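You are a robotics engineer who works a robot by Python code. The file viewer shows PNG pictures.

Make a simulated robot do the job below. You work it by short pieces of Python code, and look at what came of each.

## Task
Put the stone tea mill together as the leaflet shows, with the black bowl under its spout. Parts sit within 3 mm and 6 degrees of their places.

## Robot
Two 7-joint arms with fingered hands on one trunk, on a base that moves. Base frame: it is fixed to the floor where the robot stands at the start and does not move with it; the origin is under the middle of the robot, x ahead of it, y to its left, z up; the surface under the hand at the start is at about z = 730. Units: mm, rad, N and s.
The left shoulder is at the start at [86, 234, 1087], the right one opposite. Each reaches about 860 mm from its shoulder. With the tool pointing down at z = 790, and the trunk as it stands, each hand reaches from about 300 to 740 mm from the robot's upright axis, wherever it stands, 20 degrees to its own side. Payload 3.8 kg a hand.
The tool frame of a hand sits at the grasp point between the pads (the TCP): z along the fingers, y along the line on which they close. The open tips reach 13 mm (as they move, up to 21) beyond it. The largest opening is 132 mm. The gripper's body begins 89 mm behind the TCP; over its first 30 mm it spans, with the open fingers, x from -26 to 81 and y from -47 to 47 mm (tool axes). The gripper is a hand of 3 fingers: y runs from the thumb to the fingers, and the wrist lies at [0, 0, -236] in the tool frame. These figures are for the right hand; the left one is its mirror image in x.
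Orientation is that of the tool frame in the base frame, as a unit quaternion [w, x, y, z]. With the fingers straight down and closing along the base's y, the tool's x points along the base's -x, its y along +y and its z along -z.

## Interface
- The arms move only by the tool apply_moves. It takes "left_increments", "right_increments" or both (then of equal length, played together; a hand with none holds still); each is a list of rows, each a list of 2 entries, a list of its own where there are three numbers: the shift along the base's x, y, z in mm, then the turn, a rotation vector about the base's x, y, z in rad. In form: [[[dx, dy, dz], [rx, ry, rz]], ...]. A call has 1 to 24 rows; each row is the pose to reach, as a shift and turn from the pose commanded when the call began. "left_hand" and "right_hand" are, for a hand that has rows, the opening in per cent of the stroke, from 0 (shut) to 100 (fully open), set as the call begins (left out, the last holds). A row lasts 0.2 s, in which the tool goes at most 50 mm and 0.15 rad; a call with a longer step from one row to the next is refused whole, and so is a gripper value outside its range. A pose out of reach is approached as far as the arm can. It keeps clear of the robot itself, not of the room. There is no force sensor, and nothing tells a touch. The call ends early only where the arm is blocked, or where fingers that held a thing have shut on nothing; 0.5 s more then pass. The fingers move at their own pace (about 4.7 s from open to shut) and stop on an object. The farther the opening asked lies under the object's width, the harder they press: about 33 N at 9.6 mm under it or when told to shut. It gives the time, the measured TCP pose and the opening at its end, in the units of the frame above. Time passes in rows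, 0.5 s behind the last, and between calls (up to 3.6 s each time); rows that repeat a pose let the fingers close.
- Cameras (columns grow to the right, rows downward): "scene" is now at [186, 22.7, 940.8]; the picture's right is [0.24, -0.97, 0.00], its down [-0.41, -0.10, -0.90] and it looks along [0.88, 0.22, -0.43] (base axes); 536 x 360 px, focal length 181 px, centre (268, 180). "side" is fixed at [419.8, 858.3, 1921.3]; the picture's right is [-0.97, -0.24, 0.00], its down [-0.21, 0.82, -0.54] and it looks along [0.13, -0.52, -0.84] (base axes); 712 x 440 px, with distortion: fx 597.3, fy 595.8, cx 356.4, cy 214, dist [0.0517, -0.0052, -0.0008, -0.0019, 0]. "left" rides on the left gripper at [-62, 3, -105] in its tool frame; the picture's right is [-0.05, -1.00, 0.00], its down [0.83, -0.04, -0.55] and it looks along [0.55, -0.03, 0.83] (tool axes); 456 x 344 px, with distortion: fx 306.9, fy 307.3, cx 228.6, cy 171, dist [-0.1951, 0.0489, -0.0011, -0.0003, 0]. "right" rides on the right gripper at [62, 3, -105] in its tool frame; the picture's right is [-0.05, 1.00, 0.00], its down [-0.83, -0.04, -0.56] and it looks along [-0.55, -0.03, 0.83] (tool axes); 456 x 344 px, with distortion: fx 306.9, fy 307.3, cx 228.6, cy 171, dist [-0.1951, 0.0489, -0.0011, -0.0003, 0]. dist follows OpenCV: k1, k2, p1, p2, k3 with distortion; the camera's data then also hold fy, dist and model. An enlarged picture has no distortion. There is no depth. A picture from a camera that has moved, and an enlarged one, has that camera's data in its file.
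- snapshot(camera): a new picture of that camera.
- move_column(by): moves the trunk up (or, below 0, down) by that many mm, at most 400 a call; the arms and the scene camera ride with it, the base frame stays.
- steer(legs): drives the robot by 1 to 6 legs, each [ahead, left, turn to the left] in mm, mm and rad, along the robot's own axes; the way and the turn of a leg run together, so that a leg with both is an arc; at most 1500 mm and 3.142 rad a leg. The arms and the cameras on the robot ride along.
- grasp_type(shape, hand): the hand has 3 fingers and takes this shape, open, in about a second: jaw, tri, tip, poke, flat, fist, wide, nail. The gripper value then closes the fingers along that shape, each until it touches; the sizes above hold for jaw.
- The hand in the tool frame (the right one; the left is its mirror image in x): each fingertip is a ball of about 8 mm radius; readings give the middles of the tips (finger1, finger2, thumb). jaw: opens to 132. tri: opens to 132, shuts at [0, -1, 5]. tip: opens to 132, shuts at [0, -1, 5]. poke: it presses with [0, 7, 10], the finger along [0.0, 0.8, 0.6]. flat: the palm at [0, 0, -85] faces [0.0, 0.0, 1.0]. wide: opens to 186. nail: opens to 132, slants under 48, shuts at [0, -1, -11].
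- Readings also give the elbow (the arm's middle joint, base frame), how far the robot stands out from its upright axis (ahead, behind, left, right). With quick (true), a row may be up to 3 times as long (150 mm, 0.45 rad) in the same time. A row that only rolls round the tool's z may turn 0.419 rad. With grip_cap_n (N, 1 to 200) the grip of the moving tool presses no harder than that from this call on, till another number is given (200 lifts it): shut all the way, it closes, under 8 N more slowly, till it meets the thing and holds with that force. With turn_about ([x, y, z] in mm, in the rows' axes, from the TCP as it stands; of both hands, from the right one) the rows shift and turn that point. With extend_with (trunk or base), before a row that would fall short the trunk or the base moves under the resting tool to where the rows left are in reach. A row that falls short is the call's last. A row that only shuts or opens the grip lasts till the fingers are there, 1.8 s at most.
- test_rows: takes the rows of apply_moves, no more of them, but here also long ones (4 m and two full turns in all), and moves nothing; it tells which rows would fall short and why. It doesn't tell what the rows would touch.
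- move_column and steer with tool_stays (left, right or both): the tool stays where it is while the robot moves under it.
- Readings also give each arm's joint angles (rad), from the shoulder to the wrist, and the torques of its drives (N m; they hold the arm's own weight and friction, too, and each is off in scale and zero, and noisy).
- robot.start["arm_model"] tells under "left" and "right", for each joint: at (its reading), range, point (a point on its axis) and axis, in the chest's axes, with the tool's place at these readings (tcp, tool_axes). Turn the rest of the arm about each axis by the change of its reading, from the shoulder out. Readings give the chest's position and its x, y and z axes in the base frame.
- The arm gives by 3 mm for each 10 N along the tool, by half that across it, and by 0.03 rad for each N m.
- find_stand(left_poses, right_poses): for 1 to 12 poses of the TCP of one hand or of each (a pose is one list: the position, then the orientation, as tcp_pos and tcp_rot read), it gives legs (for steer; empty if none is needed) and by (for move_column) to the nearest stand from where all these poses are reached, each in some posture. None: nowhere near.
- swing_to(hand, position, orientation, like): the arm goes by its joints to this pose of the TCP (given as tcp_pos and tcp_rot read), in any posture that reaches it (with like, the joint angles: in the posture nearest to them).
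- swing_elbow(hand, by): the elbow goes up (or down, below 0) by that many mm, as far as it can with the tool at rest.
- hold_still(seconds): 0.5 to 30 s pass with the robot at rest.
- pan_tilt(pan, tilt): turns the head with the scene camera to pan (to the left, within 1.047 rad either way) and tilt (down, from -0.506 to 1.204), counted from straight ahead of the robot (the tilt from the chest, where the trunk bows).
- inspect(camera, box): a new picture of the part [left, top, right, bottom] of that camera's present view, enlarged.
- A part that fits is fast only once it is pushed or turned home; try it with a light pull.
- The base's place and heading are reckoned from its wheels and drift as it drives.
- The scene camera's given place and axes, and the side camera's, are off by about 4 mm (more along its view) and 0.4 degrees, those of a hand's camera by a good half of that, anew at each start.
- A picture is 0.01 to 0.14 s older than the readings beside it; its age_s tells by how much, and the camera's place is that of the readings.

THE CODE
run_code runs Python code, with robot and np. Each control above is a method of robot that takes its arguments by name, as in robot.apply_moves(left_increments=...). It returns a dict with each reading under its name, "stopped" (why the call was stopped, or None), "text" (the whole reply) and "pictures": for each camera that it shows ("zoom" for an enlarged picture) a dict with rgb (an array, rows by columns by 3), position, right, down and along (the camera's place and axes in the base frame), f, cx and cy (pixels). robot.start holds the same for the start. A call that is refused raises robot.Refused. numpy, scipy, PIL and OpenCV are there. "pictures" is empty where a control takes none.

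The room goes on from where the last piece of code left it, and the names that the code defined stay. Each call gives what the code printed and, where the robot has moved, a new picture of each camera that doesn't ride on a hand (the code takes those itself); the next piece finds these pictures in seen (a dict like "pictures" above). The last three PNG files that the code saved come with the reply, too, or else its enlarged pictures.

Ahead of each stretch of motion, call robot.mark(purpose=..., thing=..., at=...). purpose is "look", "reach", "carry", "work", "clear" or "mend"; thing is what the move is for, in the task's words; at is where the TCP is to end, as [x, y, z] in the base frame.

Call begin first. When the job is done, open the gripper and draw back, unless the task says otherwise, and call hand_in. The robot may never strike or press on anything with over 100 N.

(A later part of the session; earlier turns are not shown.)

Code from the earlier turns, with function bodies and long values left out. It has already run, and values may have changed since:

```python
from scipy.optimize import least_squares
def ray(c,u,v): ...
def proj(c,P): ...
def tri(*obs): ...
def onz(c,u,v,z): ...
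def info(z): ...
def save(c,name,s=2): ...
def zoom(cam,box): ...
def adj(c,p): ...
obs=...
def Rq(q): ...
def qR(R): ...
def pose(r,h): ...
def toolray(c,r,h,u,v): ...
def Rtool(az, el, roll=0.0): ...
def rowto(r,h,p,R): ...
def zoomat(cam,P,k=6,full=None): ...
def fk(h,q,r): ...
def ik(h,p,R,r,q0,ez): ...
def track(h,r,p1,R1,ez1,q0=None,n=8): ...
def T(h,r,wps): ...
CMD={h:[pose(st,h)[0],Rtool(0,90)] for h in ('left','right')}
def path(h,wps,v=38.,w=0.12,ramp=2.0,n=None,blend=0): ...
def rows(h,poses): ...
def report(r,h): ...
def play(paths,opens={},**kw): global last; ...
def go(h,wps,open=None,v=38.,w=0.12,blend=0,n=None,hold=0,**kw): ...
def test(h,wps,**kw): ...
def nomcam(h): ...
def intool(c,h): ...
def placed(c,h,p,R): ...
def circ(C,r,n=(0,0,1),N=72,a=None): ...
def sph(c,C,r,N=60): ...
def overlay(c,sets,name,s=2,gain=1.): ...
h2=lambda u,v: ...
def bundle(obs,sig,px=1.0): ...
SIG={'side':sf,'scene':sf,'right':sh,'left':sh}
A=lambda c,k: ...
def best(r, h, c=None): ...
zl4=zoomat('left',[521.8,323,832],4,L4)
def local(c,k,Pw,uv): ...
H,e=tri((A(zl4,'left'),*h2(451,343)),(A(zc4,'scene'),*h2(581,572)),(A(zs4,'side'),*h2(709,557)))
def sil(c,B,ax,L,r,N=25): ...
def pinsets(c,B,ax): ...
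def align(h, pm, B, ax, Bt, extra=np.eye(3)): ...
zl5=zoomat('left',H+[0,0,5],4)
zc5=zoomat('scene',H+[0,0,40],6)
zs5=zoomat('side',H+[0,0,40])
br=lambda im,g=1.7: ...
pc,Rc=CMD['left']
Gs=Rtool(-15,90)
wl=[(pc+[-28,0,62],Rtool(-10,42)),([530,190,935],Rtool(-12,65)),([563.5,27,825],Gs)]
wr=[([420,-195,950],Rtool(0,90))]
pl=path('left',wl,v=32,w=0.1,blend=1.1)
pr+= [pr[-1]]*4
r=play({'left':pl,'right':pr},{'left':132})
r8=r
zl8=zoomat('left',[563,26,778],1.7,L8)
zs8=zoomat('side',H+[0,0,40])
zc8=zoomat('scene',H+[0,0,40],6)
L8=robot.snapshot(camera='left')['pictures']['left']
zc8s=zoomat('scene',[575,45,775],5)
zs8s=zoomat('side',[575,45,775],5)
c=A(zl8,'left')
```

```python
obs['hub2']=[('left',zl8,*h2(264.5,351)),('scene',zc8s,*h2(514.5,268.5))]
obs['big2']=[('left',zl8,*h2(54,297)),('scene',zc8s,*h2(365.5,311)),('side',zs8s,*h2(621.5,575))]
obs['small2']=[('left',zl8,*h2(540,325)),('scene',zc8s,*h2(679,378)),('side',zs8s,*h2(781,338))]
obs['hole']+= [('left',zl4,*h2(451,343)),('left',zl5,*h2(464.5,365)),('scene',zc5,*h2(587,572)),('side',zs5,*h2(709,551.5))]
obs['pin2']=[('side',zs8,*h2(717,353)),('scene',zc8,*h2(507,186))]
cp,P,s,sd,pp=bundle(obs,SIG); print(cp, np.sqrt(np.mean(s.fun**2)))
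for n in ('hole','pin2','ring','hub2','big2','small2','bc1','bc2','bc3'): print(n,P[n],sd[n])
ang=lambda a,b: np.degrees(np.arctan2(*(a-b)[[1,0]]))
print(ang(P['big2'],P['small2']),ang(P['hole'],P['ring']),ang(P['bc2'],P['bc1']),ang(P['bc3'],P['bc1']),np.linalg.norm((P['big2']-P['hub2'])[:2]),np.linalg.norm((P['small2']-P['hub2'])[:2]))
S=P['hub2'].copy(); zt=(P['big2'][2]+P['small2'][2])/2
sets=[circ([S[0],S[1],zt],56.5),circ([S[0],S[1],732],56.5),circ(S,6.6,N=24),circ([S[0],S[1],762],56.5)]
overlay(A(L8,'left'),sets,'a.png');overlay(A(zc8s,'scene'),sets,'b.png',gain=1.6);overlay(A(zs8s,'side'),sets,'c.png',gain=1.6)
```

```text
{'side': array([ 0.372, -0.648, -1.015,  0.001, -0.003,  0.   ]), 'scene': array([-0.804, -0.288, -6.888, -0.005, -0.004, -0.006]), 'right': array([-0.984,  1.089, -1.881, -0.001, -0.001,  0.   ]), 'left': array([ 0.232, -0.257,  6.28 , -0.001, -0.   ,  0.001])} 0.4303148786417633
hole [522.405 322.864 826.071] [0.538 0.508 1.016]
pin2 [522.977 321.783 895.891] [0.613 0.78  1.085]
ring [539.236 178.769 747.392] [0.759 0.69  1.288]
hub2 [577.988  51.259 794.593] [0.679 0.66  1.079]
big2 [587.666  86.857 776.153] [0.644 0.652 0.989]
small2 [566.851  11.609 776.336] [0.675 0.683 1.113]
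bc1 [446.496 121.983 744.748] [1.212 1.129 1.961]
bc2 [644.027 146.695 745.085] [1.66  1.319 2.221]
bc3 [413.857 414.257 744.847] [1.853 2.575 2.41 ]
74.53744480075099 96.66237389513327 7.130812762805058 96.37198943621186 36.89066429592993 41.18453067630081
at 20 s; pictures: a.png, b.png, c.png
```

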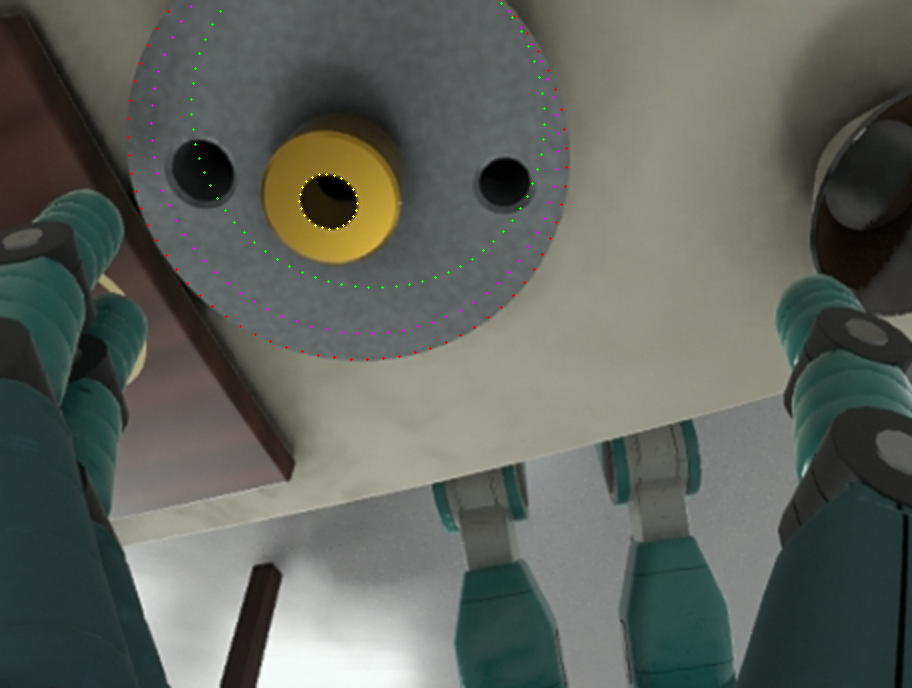

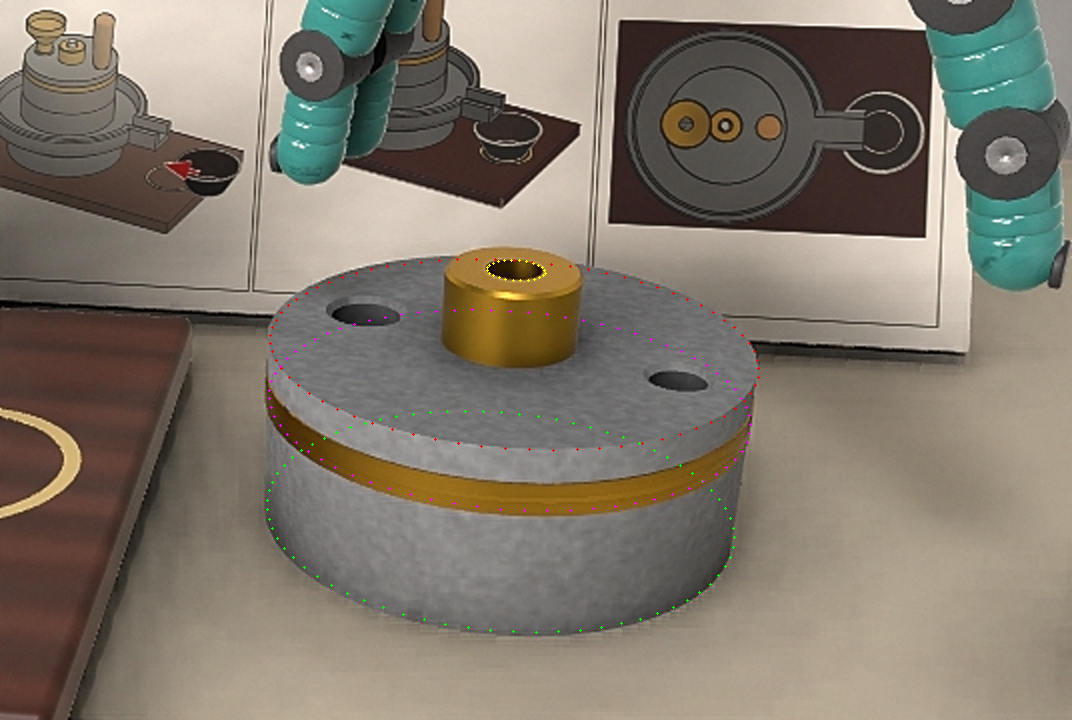

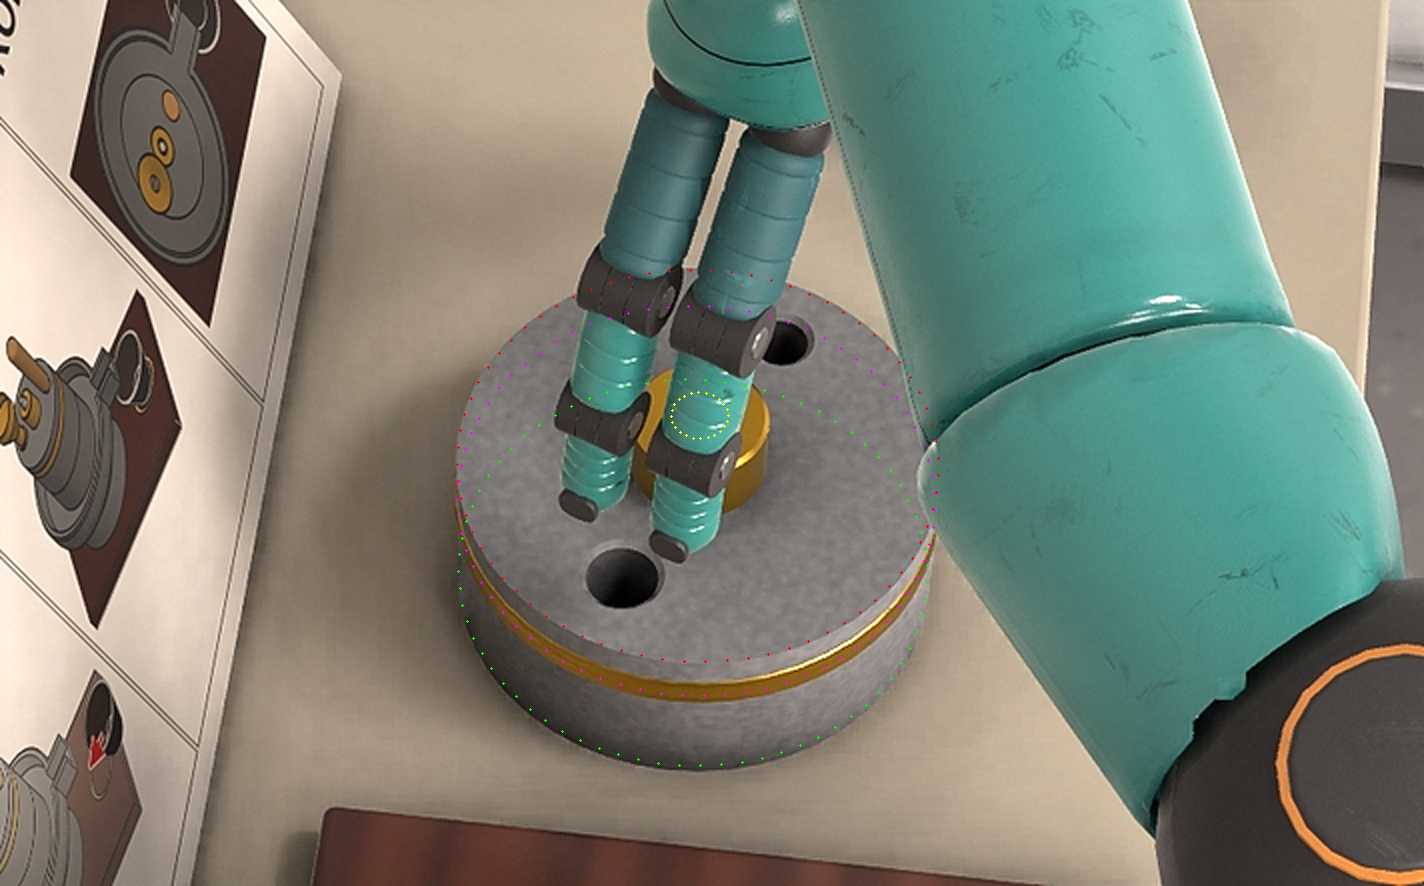

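```python
p8,R8=best(r8,'left',zl8); off=np.array([0.5,1.0,-0.2])
pg=np.array([S[0],S[1],759.])-Gs@np.array([0,0,4.6])+off
r=go('left',[(pg+[0,0,42],Gs),(pg,Gs)],v=16,blend=0.9); r9=r
L9=robot.snapshot(camera='left')['pictures']['left']; p9,R9=best(r9,'left',L9)
overlay(A(placed(L9,'left',p9,R9),'left'),sets,'a.png')
zc9=zoomat('scene',[575,45,775],5); overlay(A(zc9,'scene'),sets,'b.png',gain=1.6)
```

```text
est [563.4  25.8 825.8] [563.79   24.734 826.273] [562.597  24.801 825.766]
left t 21.9 stopped None tcp [577.8  52.6 763. ] err [-0.688  0.341 -0.4  ] rot err [ 0.002 -0.     0.001] w 131.8
  q [1.648, 0.578, -1.033, 1.279, -1.897, 1.63, -0.84] elbow [395.2, 284.4, 990.0] tau [17.54, 2.73, 7.79, 0.99, -0.11, -0.17, -0.09] tips [[-12.0, 74.6, 4.6], [12.3, 74.0, 5.5], [-0.3, -76.1, 3.2]] chest [40.2, -0.9, 1079.0] base [-0.0, -1.7, 0.001]
  est [577.8  52.6 763. ] [579.155  51.298 762.864] [577.739  50.603 762.671]
at 22 s; pictures: scene, side, a.png, b.png
```

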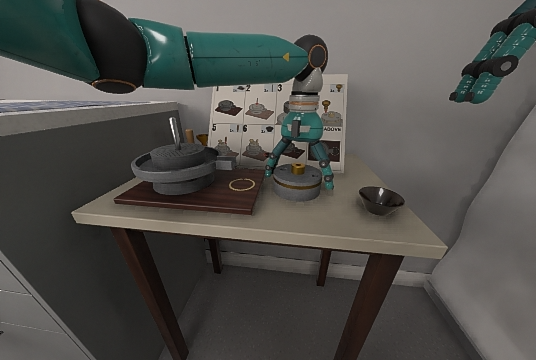

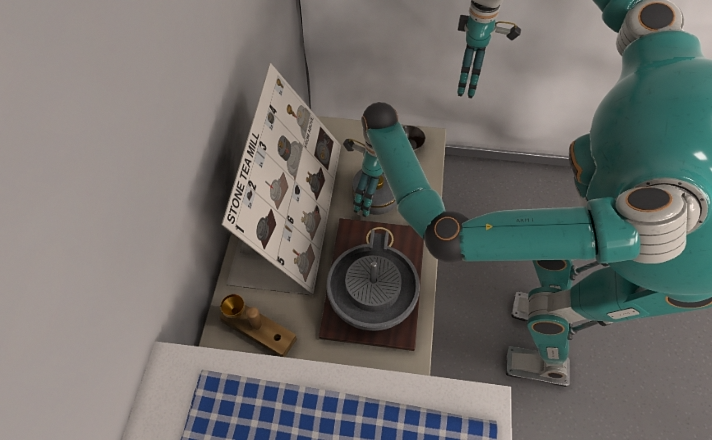

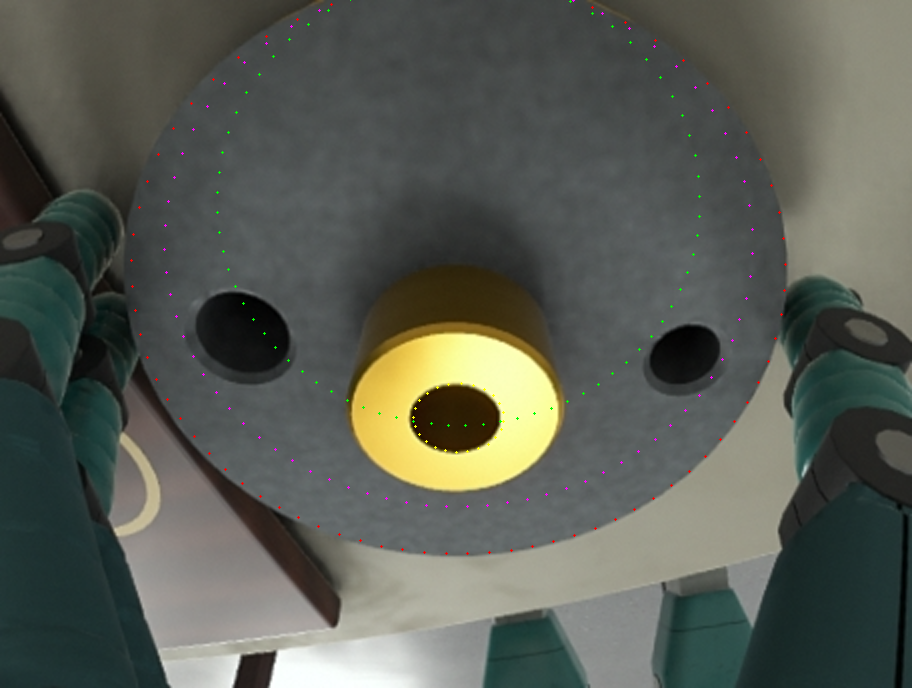

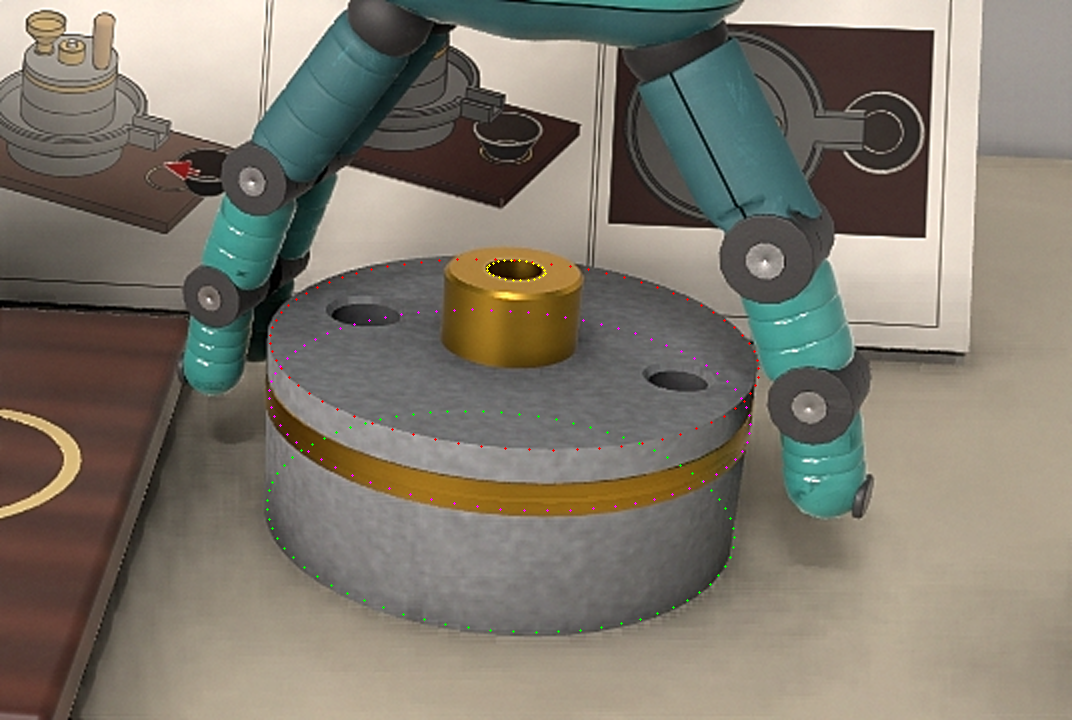

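```python
r=go('left',[(CMD['left'][0],Gs)],n=1,open=0,grip_cap_n=200); r10=r
L10=robot.snapshot(camera='left')['pictures']['left']
if 100<r['left_gripper_width']<114:
    robot.mark(purpose='carry',thing='upper stone onto the pin',at=[523,323,859])
    r=go('left',[(CMD['left'][0]+[0,0,30],Gs)],v=12); r11=r
    L11=robot.snapshot(camera='left')['pictures']['left']
    save(np.hstack([L10['rgb'],L11['rgb']]),'a.png'); zc11=zoomat('scene',[575,45,790],5); save(br(zc11['rgb']),'b.png')
```

```text
left t 23.6 stopped None tcp [577.8  52.4 762.7] err [-0.688  0.141 -0.7  ] rot err [0.    0.    0.001] w 106.4
  q [1.648, 0.578, -1.033, 1.279, -1.897, 1.628, -0.838] elbow [395.2, 284.4, 990.0] tau [18.5, 2.8, 7.76, 1.13, -0.05, 0.05, -0.02] tips [[-12.0, 60.6, 5.2], [12.2, 61.3, 5.4], [-0.2, -61.4, 4.9]] chest [40.2, -1.0, 1079.0] base [-0.0, -1.7, 0.001]
left t 24.9 stopped None tcp [577.9  51.5 793.9] err [-0.588 -0.759  0.5  ] rot err [0.002 0.002 0.001] w 105.5
  q [1.688, 0.599, -1.014, 1.309, -1.862, 1.681, -0.822] elbow [397.2, 288.3, 1007.6] tau [25.01, 4.2, 13.37, 1.7, 0.04, -0.07, -0.09] tips [[-12.0, 60.6, 5.2], [12.2, 61.3, 5.4], [0.3, -62.2, 3.5]] chest [40.9, -0.9, 1079.6] base [-0.0, -1.7, 0.001]
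at 25 s; pictures: scene, side, a.png, b.png
```

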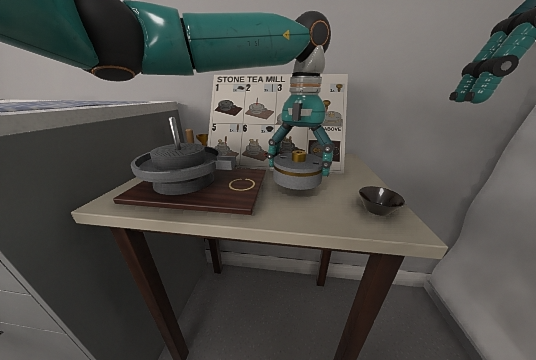

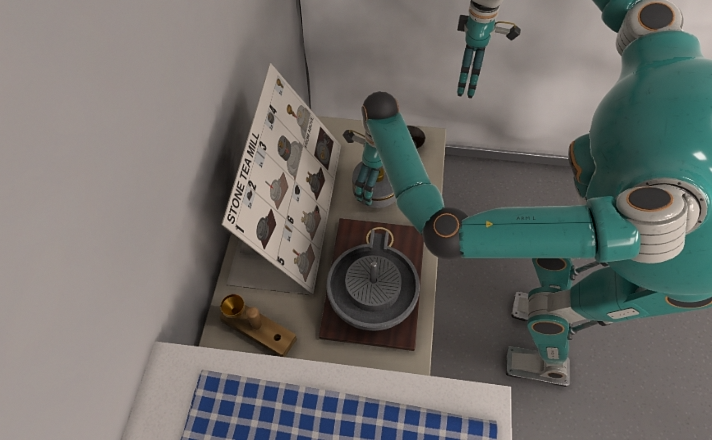

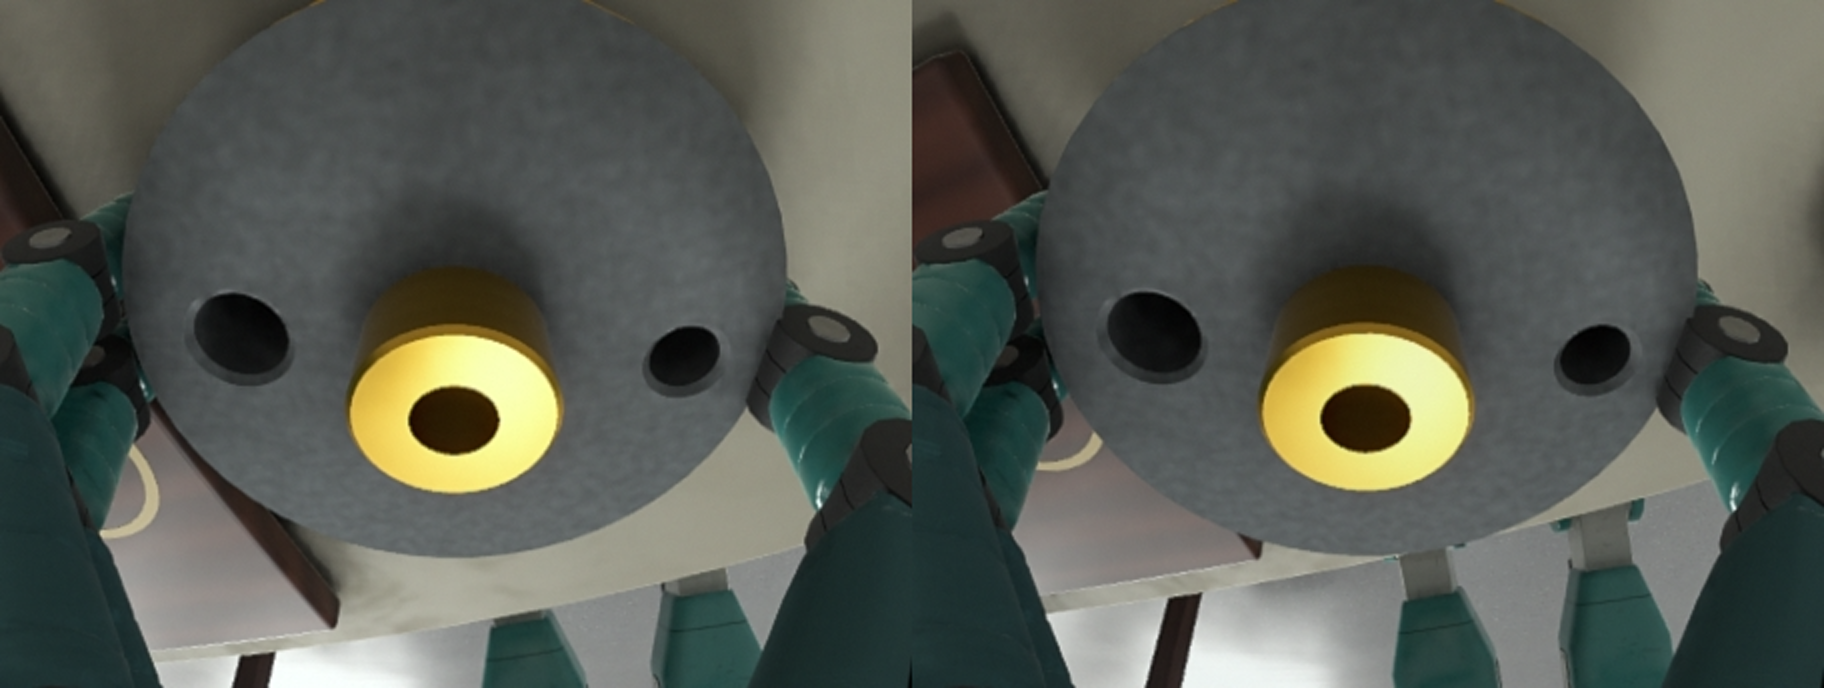

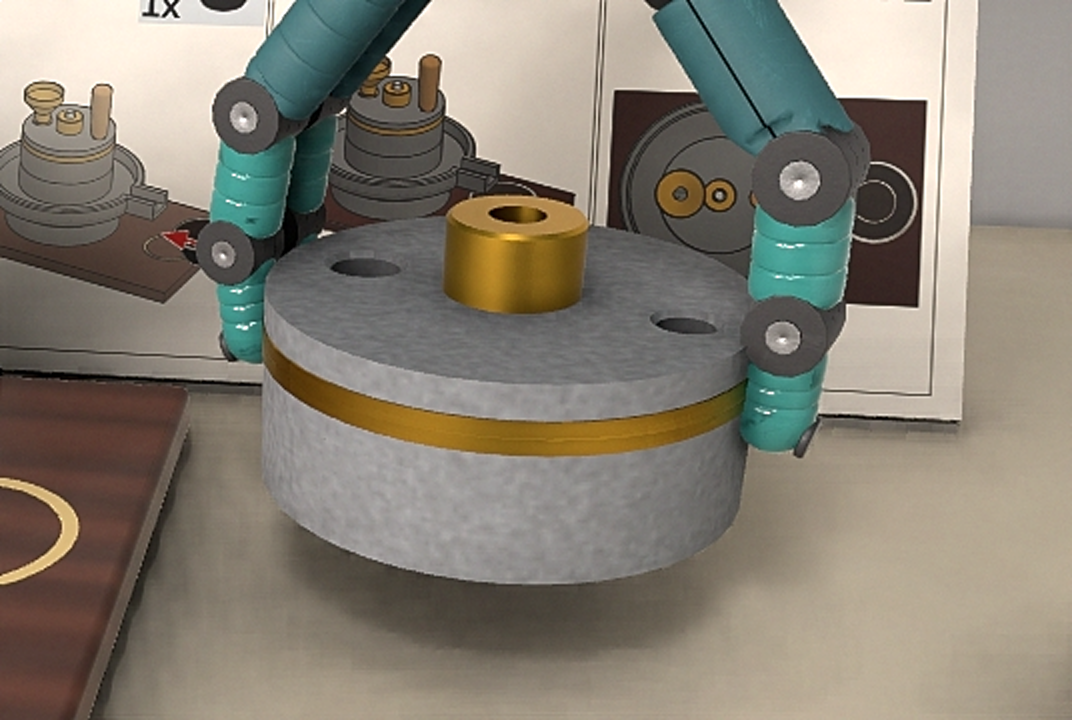

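```python
p10,R10=best(r10,'left',L10); pm=(p9+p10)/2; hub_t=Gs.T@(S-pm); print(hub_t)
Ge=Rtool(7.2,90); PT=P['pin2']; H=P['hole']
tg=np.array([PT[0],PT[1]+0.4,0])-Ge@hub_t*[1,1,0]+[0.5,1.1,942]
r=go('left',[([568,100,915],Rtool(-9,90)),([542,220,955],Rtool(1,90)),(tg,Ge)],v=25,w=0.08,blend=2); r12=r
L12=robot.snapshot(camera='left')['pictures']['left']; zc12=zoomat('scene',H+[0,0,85],3.5); zs12=zoomat('side',H+[0,0,85],5)
save(L12,'a.png');save(br(zc12['rgb']),'b.png');save(br(zs12['rgb']),'c.png'); p12,R12=best(r12,'left',L12)
```

```text
est [577.8  52.4 762.7] [579.418  50.806 762.869] [577.749  50.393 762.339]
[  0.256  -0.163 -31.853]
left t 29.3 stopped None tcp [524.5 323.2 942.4] err [ 0.79  -0.276  0.4  ] rot err [-0.     0.004  0.   ] w 105.4
  q [1.749, 1.419, -1.012, 1.686, -1.433, 1.737, -0.742] elbow [280.3, 488.0, 1126.3] tau [18.93, 5.56, 14.64, -0.7, 0.03, 0.02, 0.02] tips [[-12.0, 60.6, 5.2], [12.2, 61.3, 5.4], [0.3, -62.2, 3.5]] chest [40.4, 1.2, 1082.3] base [-0.0, -1.7, 0.001]
  est [524.5 323.2 942.4] [524.519 323.139 943.634] [523.964 322.516 941.471]
at 29 s; pictures: scene, side, a.png, b.png, c.png
```

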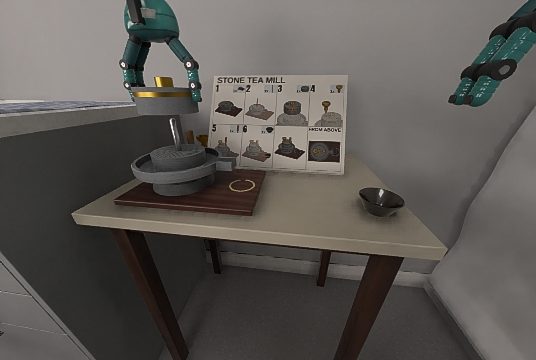

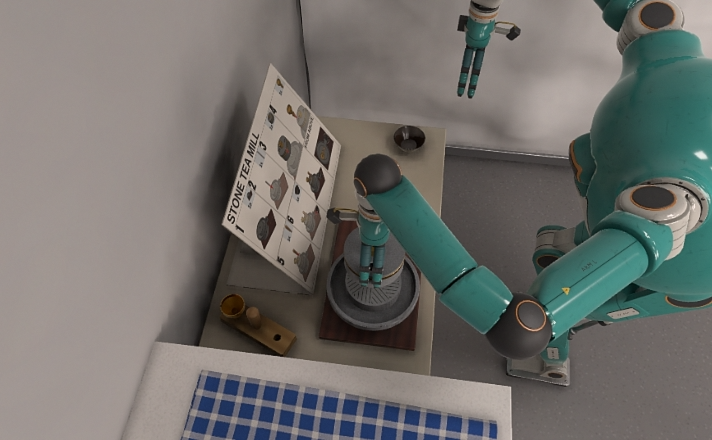

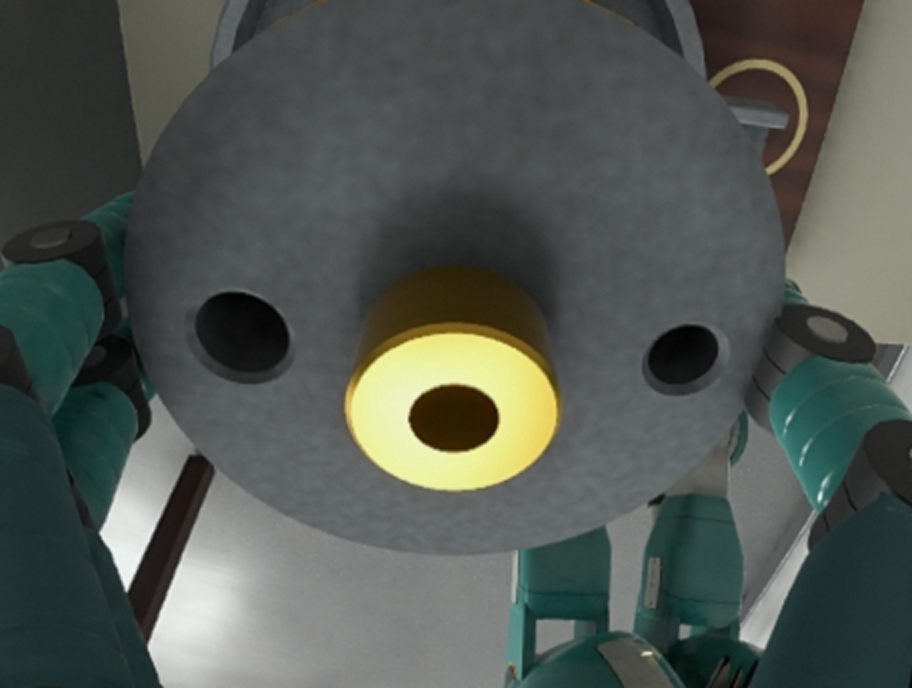

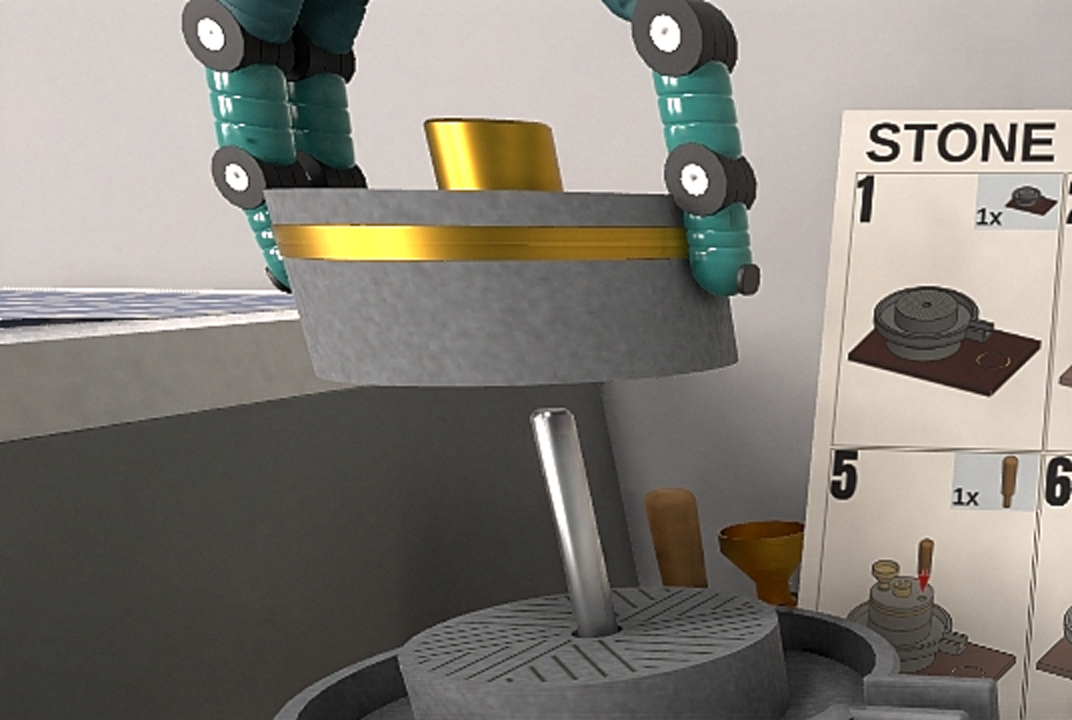

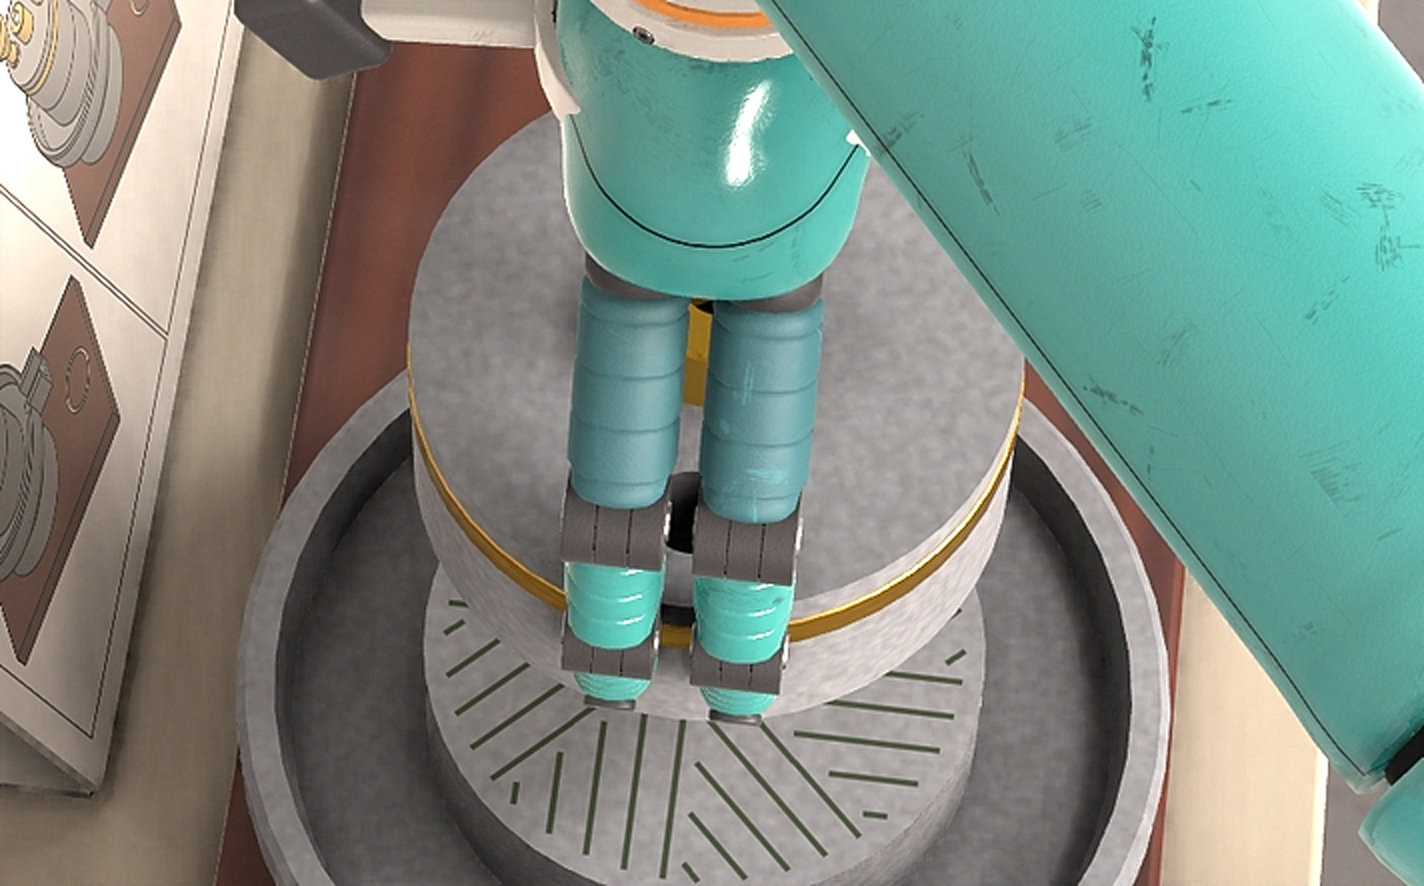

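```python
from scipy.ndimage import map_coordinates, gaussian_filter
def edges(c,C,r,angs,n=(0,0,1),k=4,thr=3):
    a=np.radians(angs); p=proj(c,circ(C,r,n,a=a)); q=proj(c,circ(C,r,n,a=a+1e-3)); t=q-p; t/=np.linalg.norm(t,axis=1)[:,None]; nr=np.c_[t[:,1],-t[:,0]]
    im=gaussian_filter(c['rgb'].astype(float),(0.7,0.7,0)); s=np.arange(-k,k+.01,.25); out=[]
    for ai,pi,ni in zip(a,p,nr):
        xy=pi+np.outer(s,ni)
        if xy.min()<1 or xy[:,0].max()>im.shape[1]-2 or xy[:,1].max()>im.shape[0]-2: continue
        v=np.stack([map_coordinates(im[...,j],[xy[:,1],xy[:,0]],order=1) for j in range(3)],1); g=np.linalg.norm(v[4:]-v[:-4],axis=1); j=g.argmax()
        if g[j]>thr and 0<j<len(g)-1: out.append((ai,xy[j+2],ni))
    return out
def eres(c,C,r,E,n=(0,0,1)):
    if not E: return np.zeros(0)
    p=proj(c,circ(C,r,n,a=[e[0] for e in E])); return ((p-np.array([e[1] for e in E]))*np.array([e[2] for e in E])).sum(1)
cs=A(zs12,'side')
El=edges(cs,H,56.3,np.arange(-10,190,4)); f=least_squares(lambda x:eres(cs,[x[0],x[1],H[2]],x[2],El),[H[0],H[1],56.3],loss='soft_l1',f_scale=.5); print('lower',f.x,len(El),np.median(abs(f.fun))); dl=np.r_[f.x[:2]-H[:2],0]
cc=local(zc12,'scene',PT,h2(550,409))
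C0_=p12+R12@hub_t-[0,0,18.4]; print(C0_)
Et=edges(cs,C0_,56.3,np.r_[np.arange(-50,0,2),np.arange(25,65,2),np.arange(120,160,2)]); Eb=edges(cs,C0_-[0,0,45.3],56.3,np.r_[np.arange(15,70,2),np.arange(118,175,2)]); Ec=edges(cc,C0_-[0,0,45.3],56.3,np.arange(150,295,3))
def tang(c,C,r,sgn):
    d=(C-c['position'])[:2];D=np.linalg.norm(d);a=np.arctan2(-d[1],-d[0])+sgn*np.arccos(r/D);return C+r*np.array([np.cos(a),np.sin(a),0])
def rr(x):
    Ct=x[:3];Cb=Ct-[0,0,x[4]]
    return np.r_[eres(cs,Ct+dl,x[3],Et),eres(cs,Cb+dl,x[3],Eb),eres(cc,Cb,x[3],Ec),3*(proj(cc,tang(cc,Cb,x[3],-1))[0]-h2(314,375)),3*(proj(cc,tang(cc,Cb,x[3],1))[0]-h2(738,361)),3*(proj(cc,tang(cc,Ct,x[3],-1))[0]-h2(265,189))]
f=least_squares(rr,np.r_[C0_,56.3,45.3],loss='soft_l1'); print(f.x,np.median(abs(f.fun)),f.fun[-6:]/3,len(Et),len(Eb),len(Ec)); Cs=f.x[:3]; hs=f.x[4]
print('stone - pin top',Cs-[0,0,hs]-PT)
sets=[circ(Cs,f.x[3]),circ(Cs-[0,0,hs],f.x[3]),circ(H,56.3)]
overlay(cc,sets,'a.png',gain=1.6);overlay(cs,sets,'b.png',gain=1.6)
```

```text
lower [522.68  322.276  57.118] 35 0.1779270605276544
scene shift px [-1.124 -0.942]
[524.19  322.718 955.955]
[524.027 323.505 955.005  55.996  46.278] 0.6959305391000882 [ 2.546 -0.598 -2.39  -0.877  0.674  0.087] 35 45 3
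stone - pin top [ 1.05   1.722 12.836]
at 29 s; pictures: a.png, b.png
```

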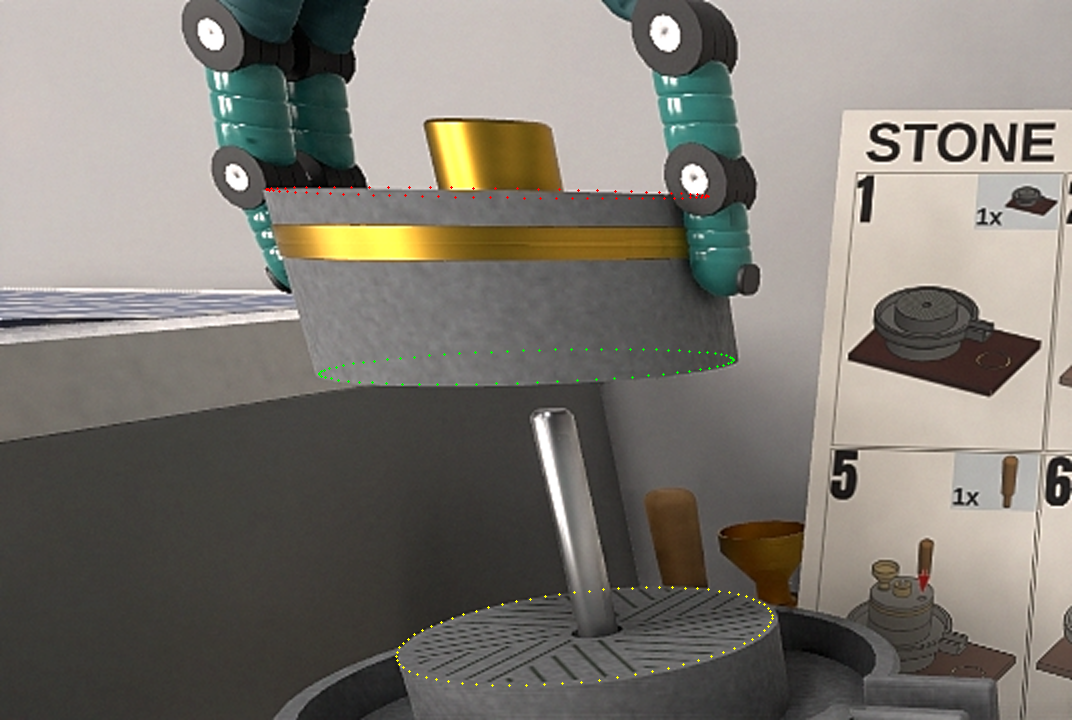

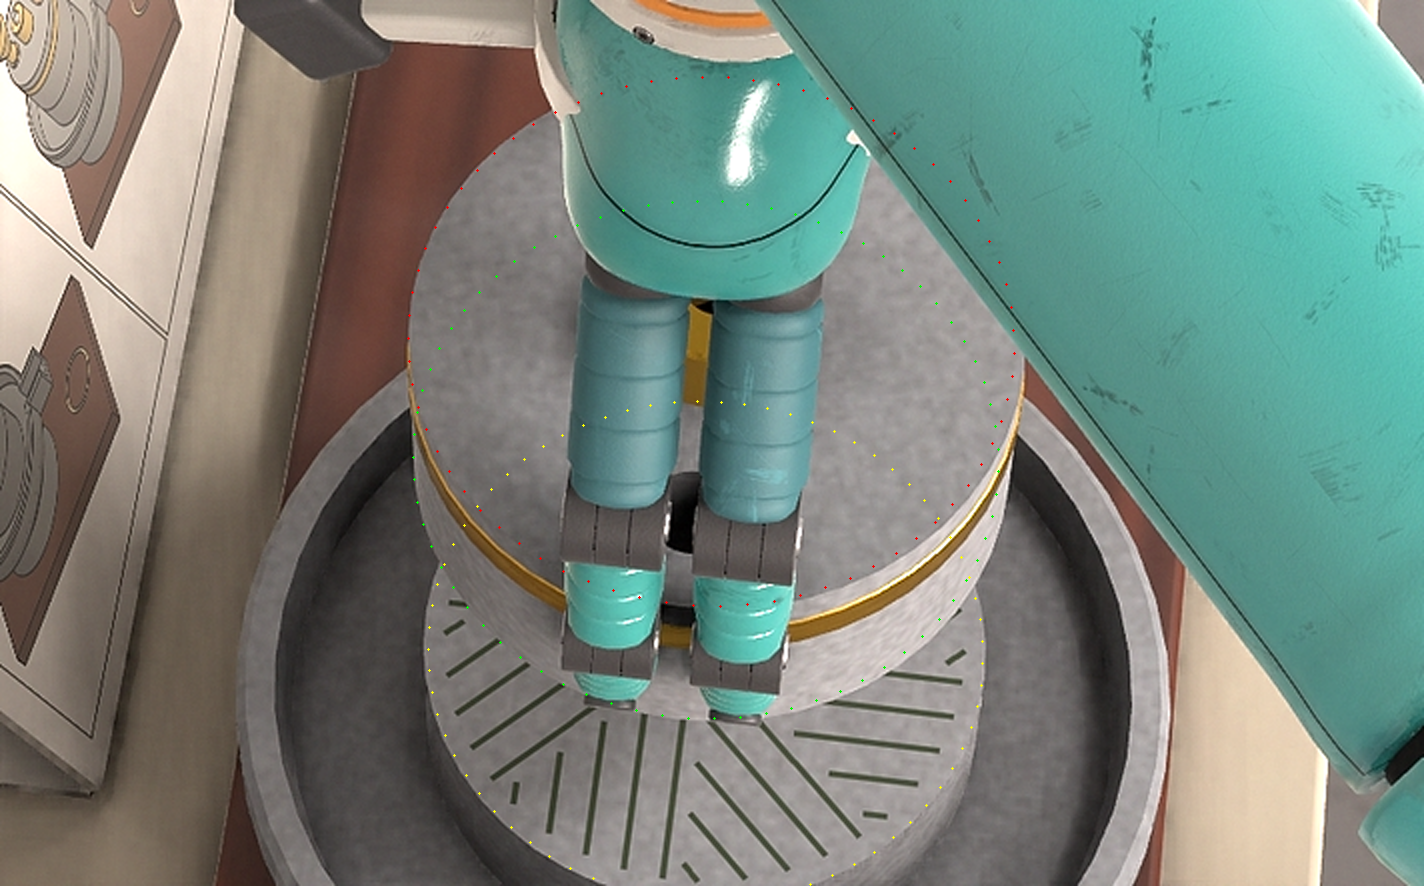

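```python
pc=CMD['left'][0]+[-1.3,-1.0,0]
r=play({'left':[(pc-[0,0,d],Ge) for d in (3,7,10.5,14,17.5,21)]}); r13=r
L13=robot.snapshot(camera='left')['pictures']['left']; zc13=zoomat('scene',H+[0,0,70],3.5)
save(np.hstack([L12['rgb'],L13['rgb']]),'a.png');save(br(zc13['rgb']),'b.png'); p13,R13=best(r13,'left',L13)
```

```text
left t 30.8 stopped None tcp [521.2 322.4 921.3] err [-1.21  -0.076  0.3  ] rot err [-0.     0.004 -0.002] w 105.4
  q [1.707, 1.421, -1.021, 1.71, -1.452, 1.693, -0.733] elbow [281.2, 489.7, 1121.5] tau [18.3, 6.41, 14.68, -0.55, -0.03, -0.1, -0.01] tips [[-12.0, 60.6, 5.2], [12.2, 61.3, 5.4], [0.3, -62.2, 3.5]] chest [40.4, 1.2, 1082.3] base [-0.0, -1.7, 0.001]
  est [521.2 322.4 921.3] [522.71  322.889 922.294] [521.69  321.481 920.507]
at 31 s; pictures: scene, side, a.png, b.png
```

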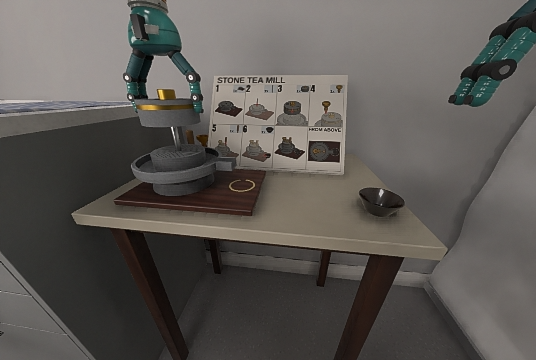

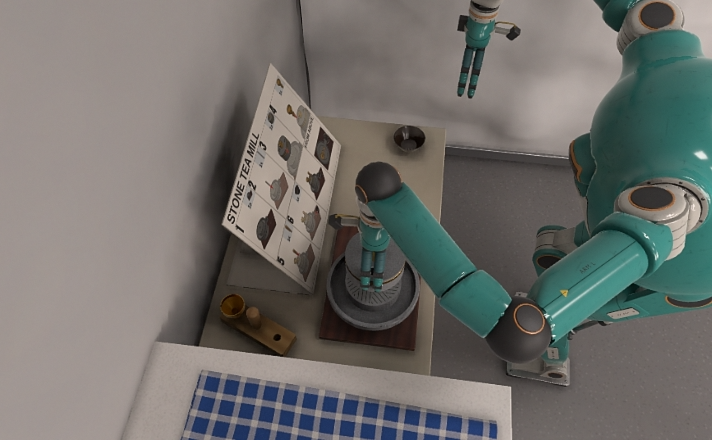

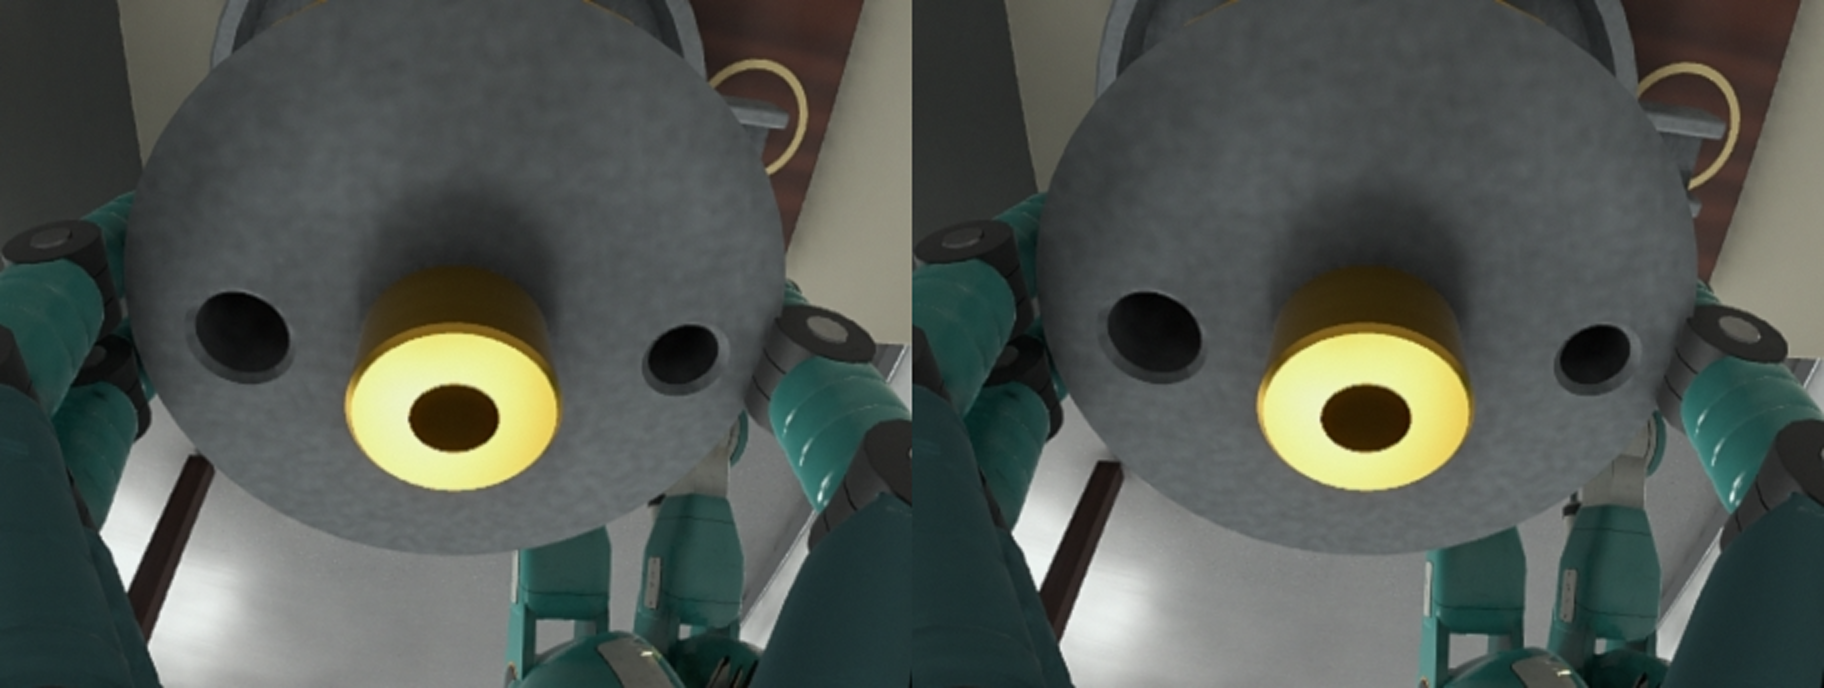

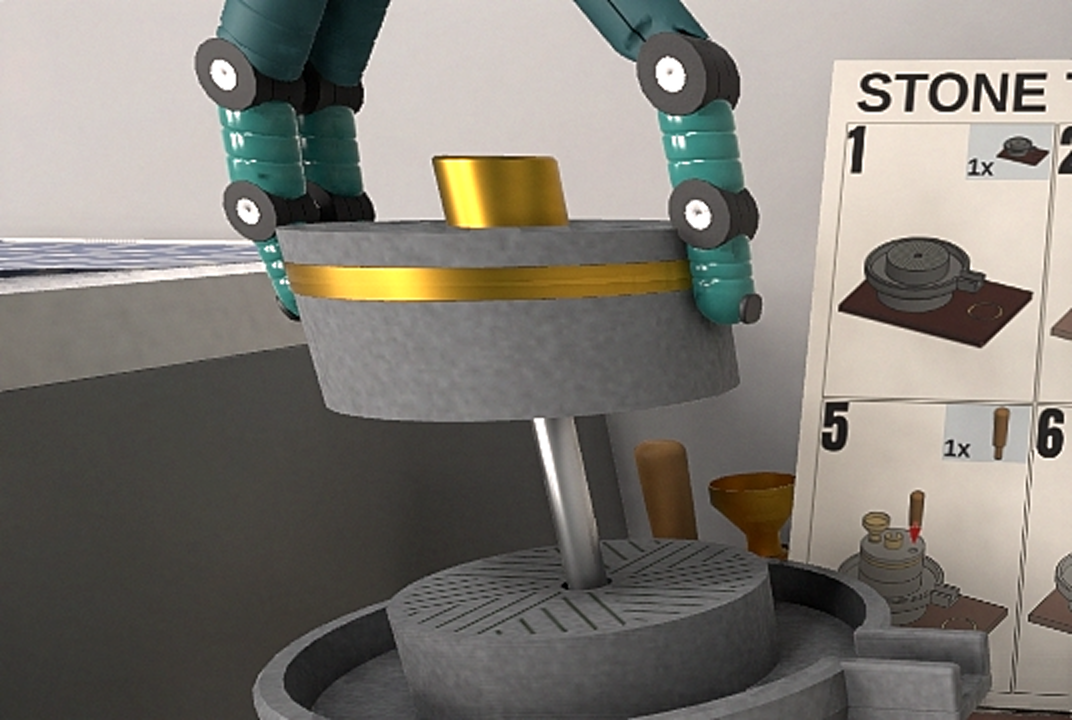

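```python
pc=CMD['left'][0]+[0.4,0.5,0]
r=play({'left':[(pc-[0,0,d],Ge) for d in (4,11,19,27,34,41,48,54,58.5,61.5,63.5)]}); r14=r
L14=robot.snapshot(camera='left')['pictures']['left']; zc14=zoomat('scene',H+[0,0,40],4)
save(L14,'a.png');save(br(zc14['rgb']),'b.png'); p14,R14=best(r14,'left',L14)
```

```text
left t 33.4 stopped None tcp [522.5 322.8 860.1] err [-0.31  -0.176  2.6  ] rot err [-0.002  0.002  0.   ] w 105.2
  q [1.618, 1.41, -1.08, 1.737, -1.513, 1.553, -0.73] elbow [277.9, 494.4, 1096.6] tau [16.23, 6.34, 11.77, -0.13, 0.49, 0.03, -0.09] tips [[-12.0, 60.6, 5.2], [12.2, 61.3, 5.4], [0.3, -62.2, 3.5]] chest [40.3, -0.8, 1079.0] base [-0.0, -1.7, 0.001]
  est [522.5 322.8 860.1] [523.176 320.138 858.426] [521.63  321.884 858.84 ]
at 33 s; pictures: scene, side, a.png, b.png
```

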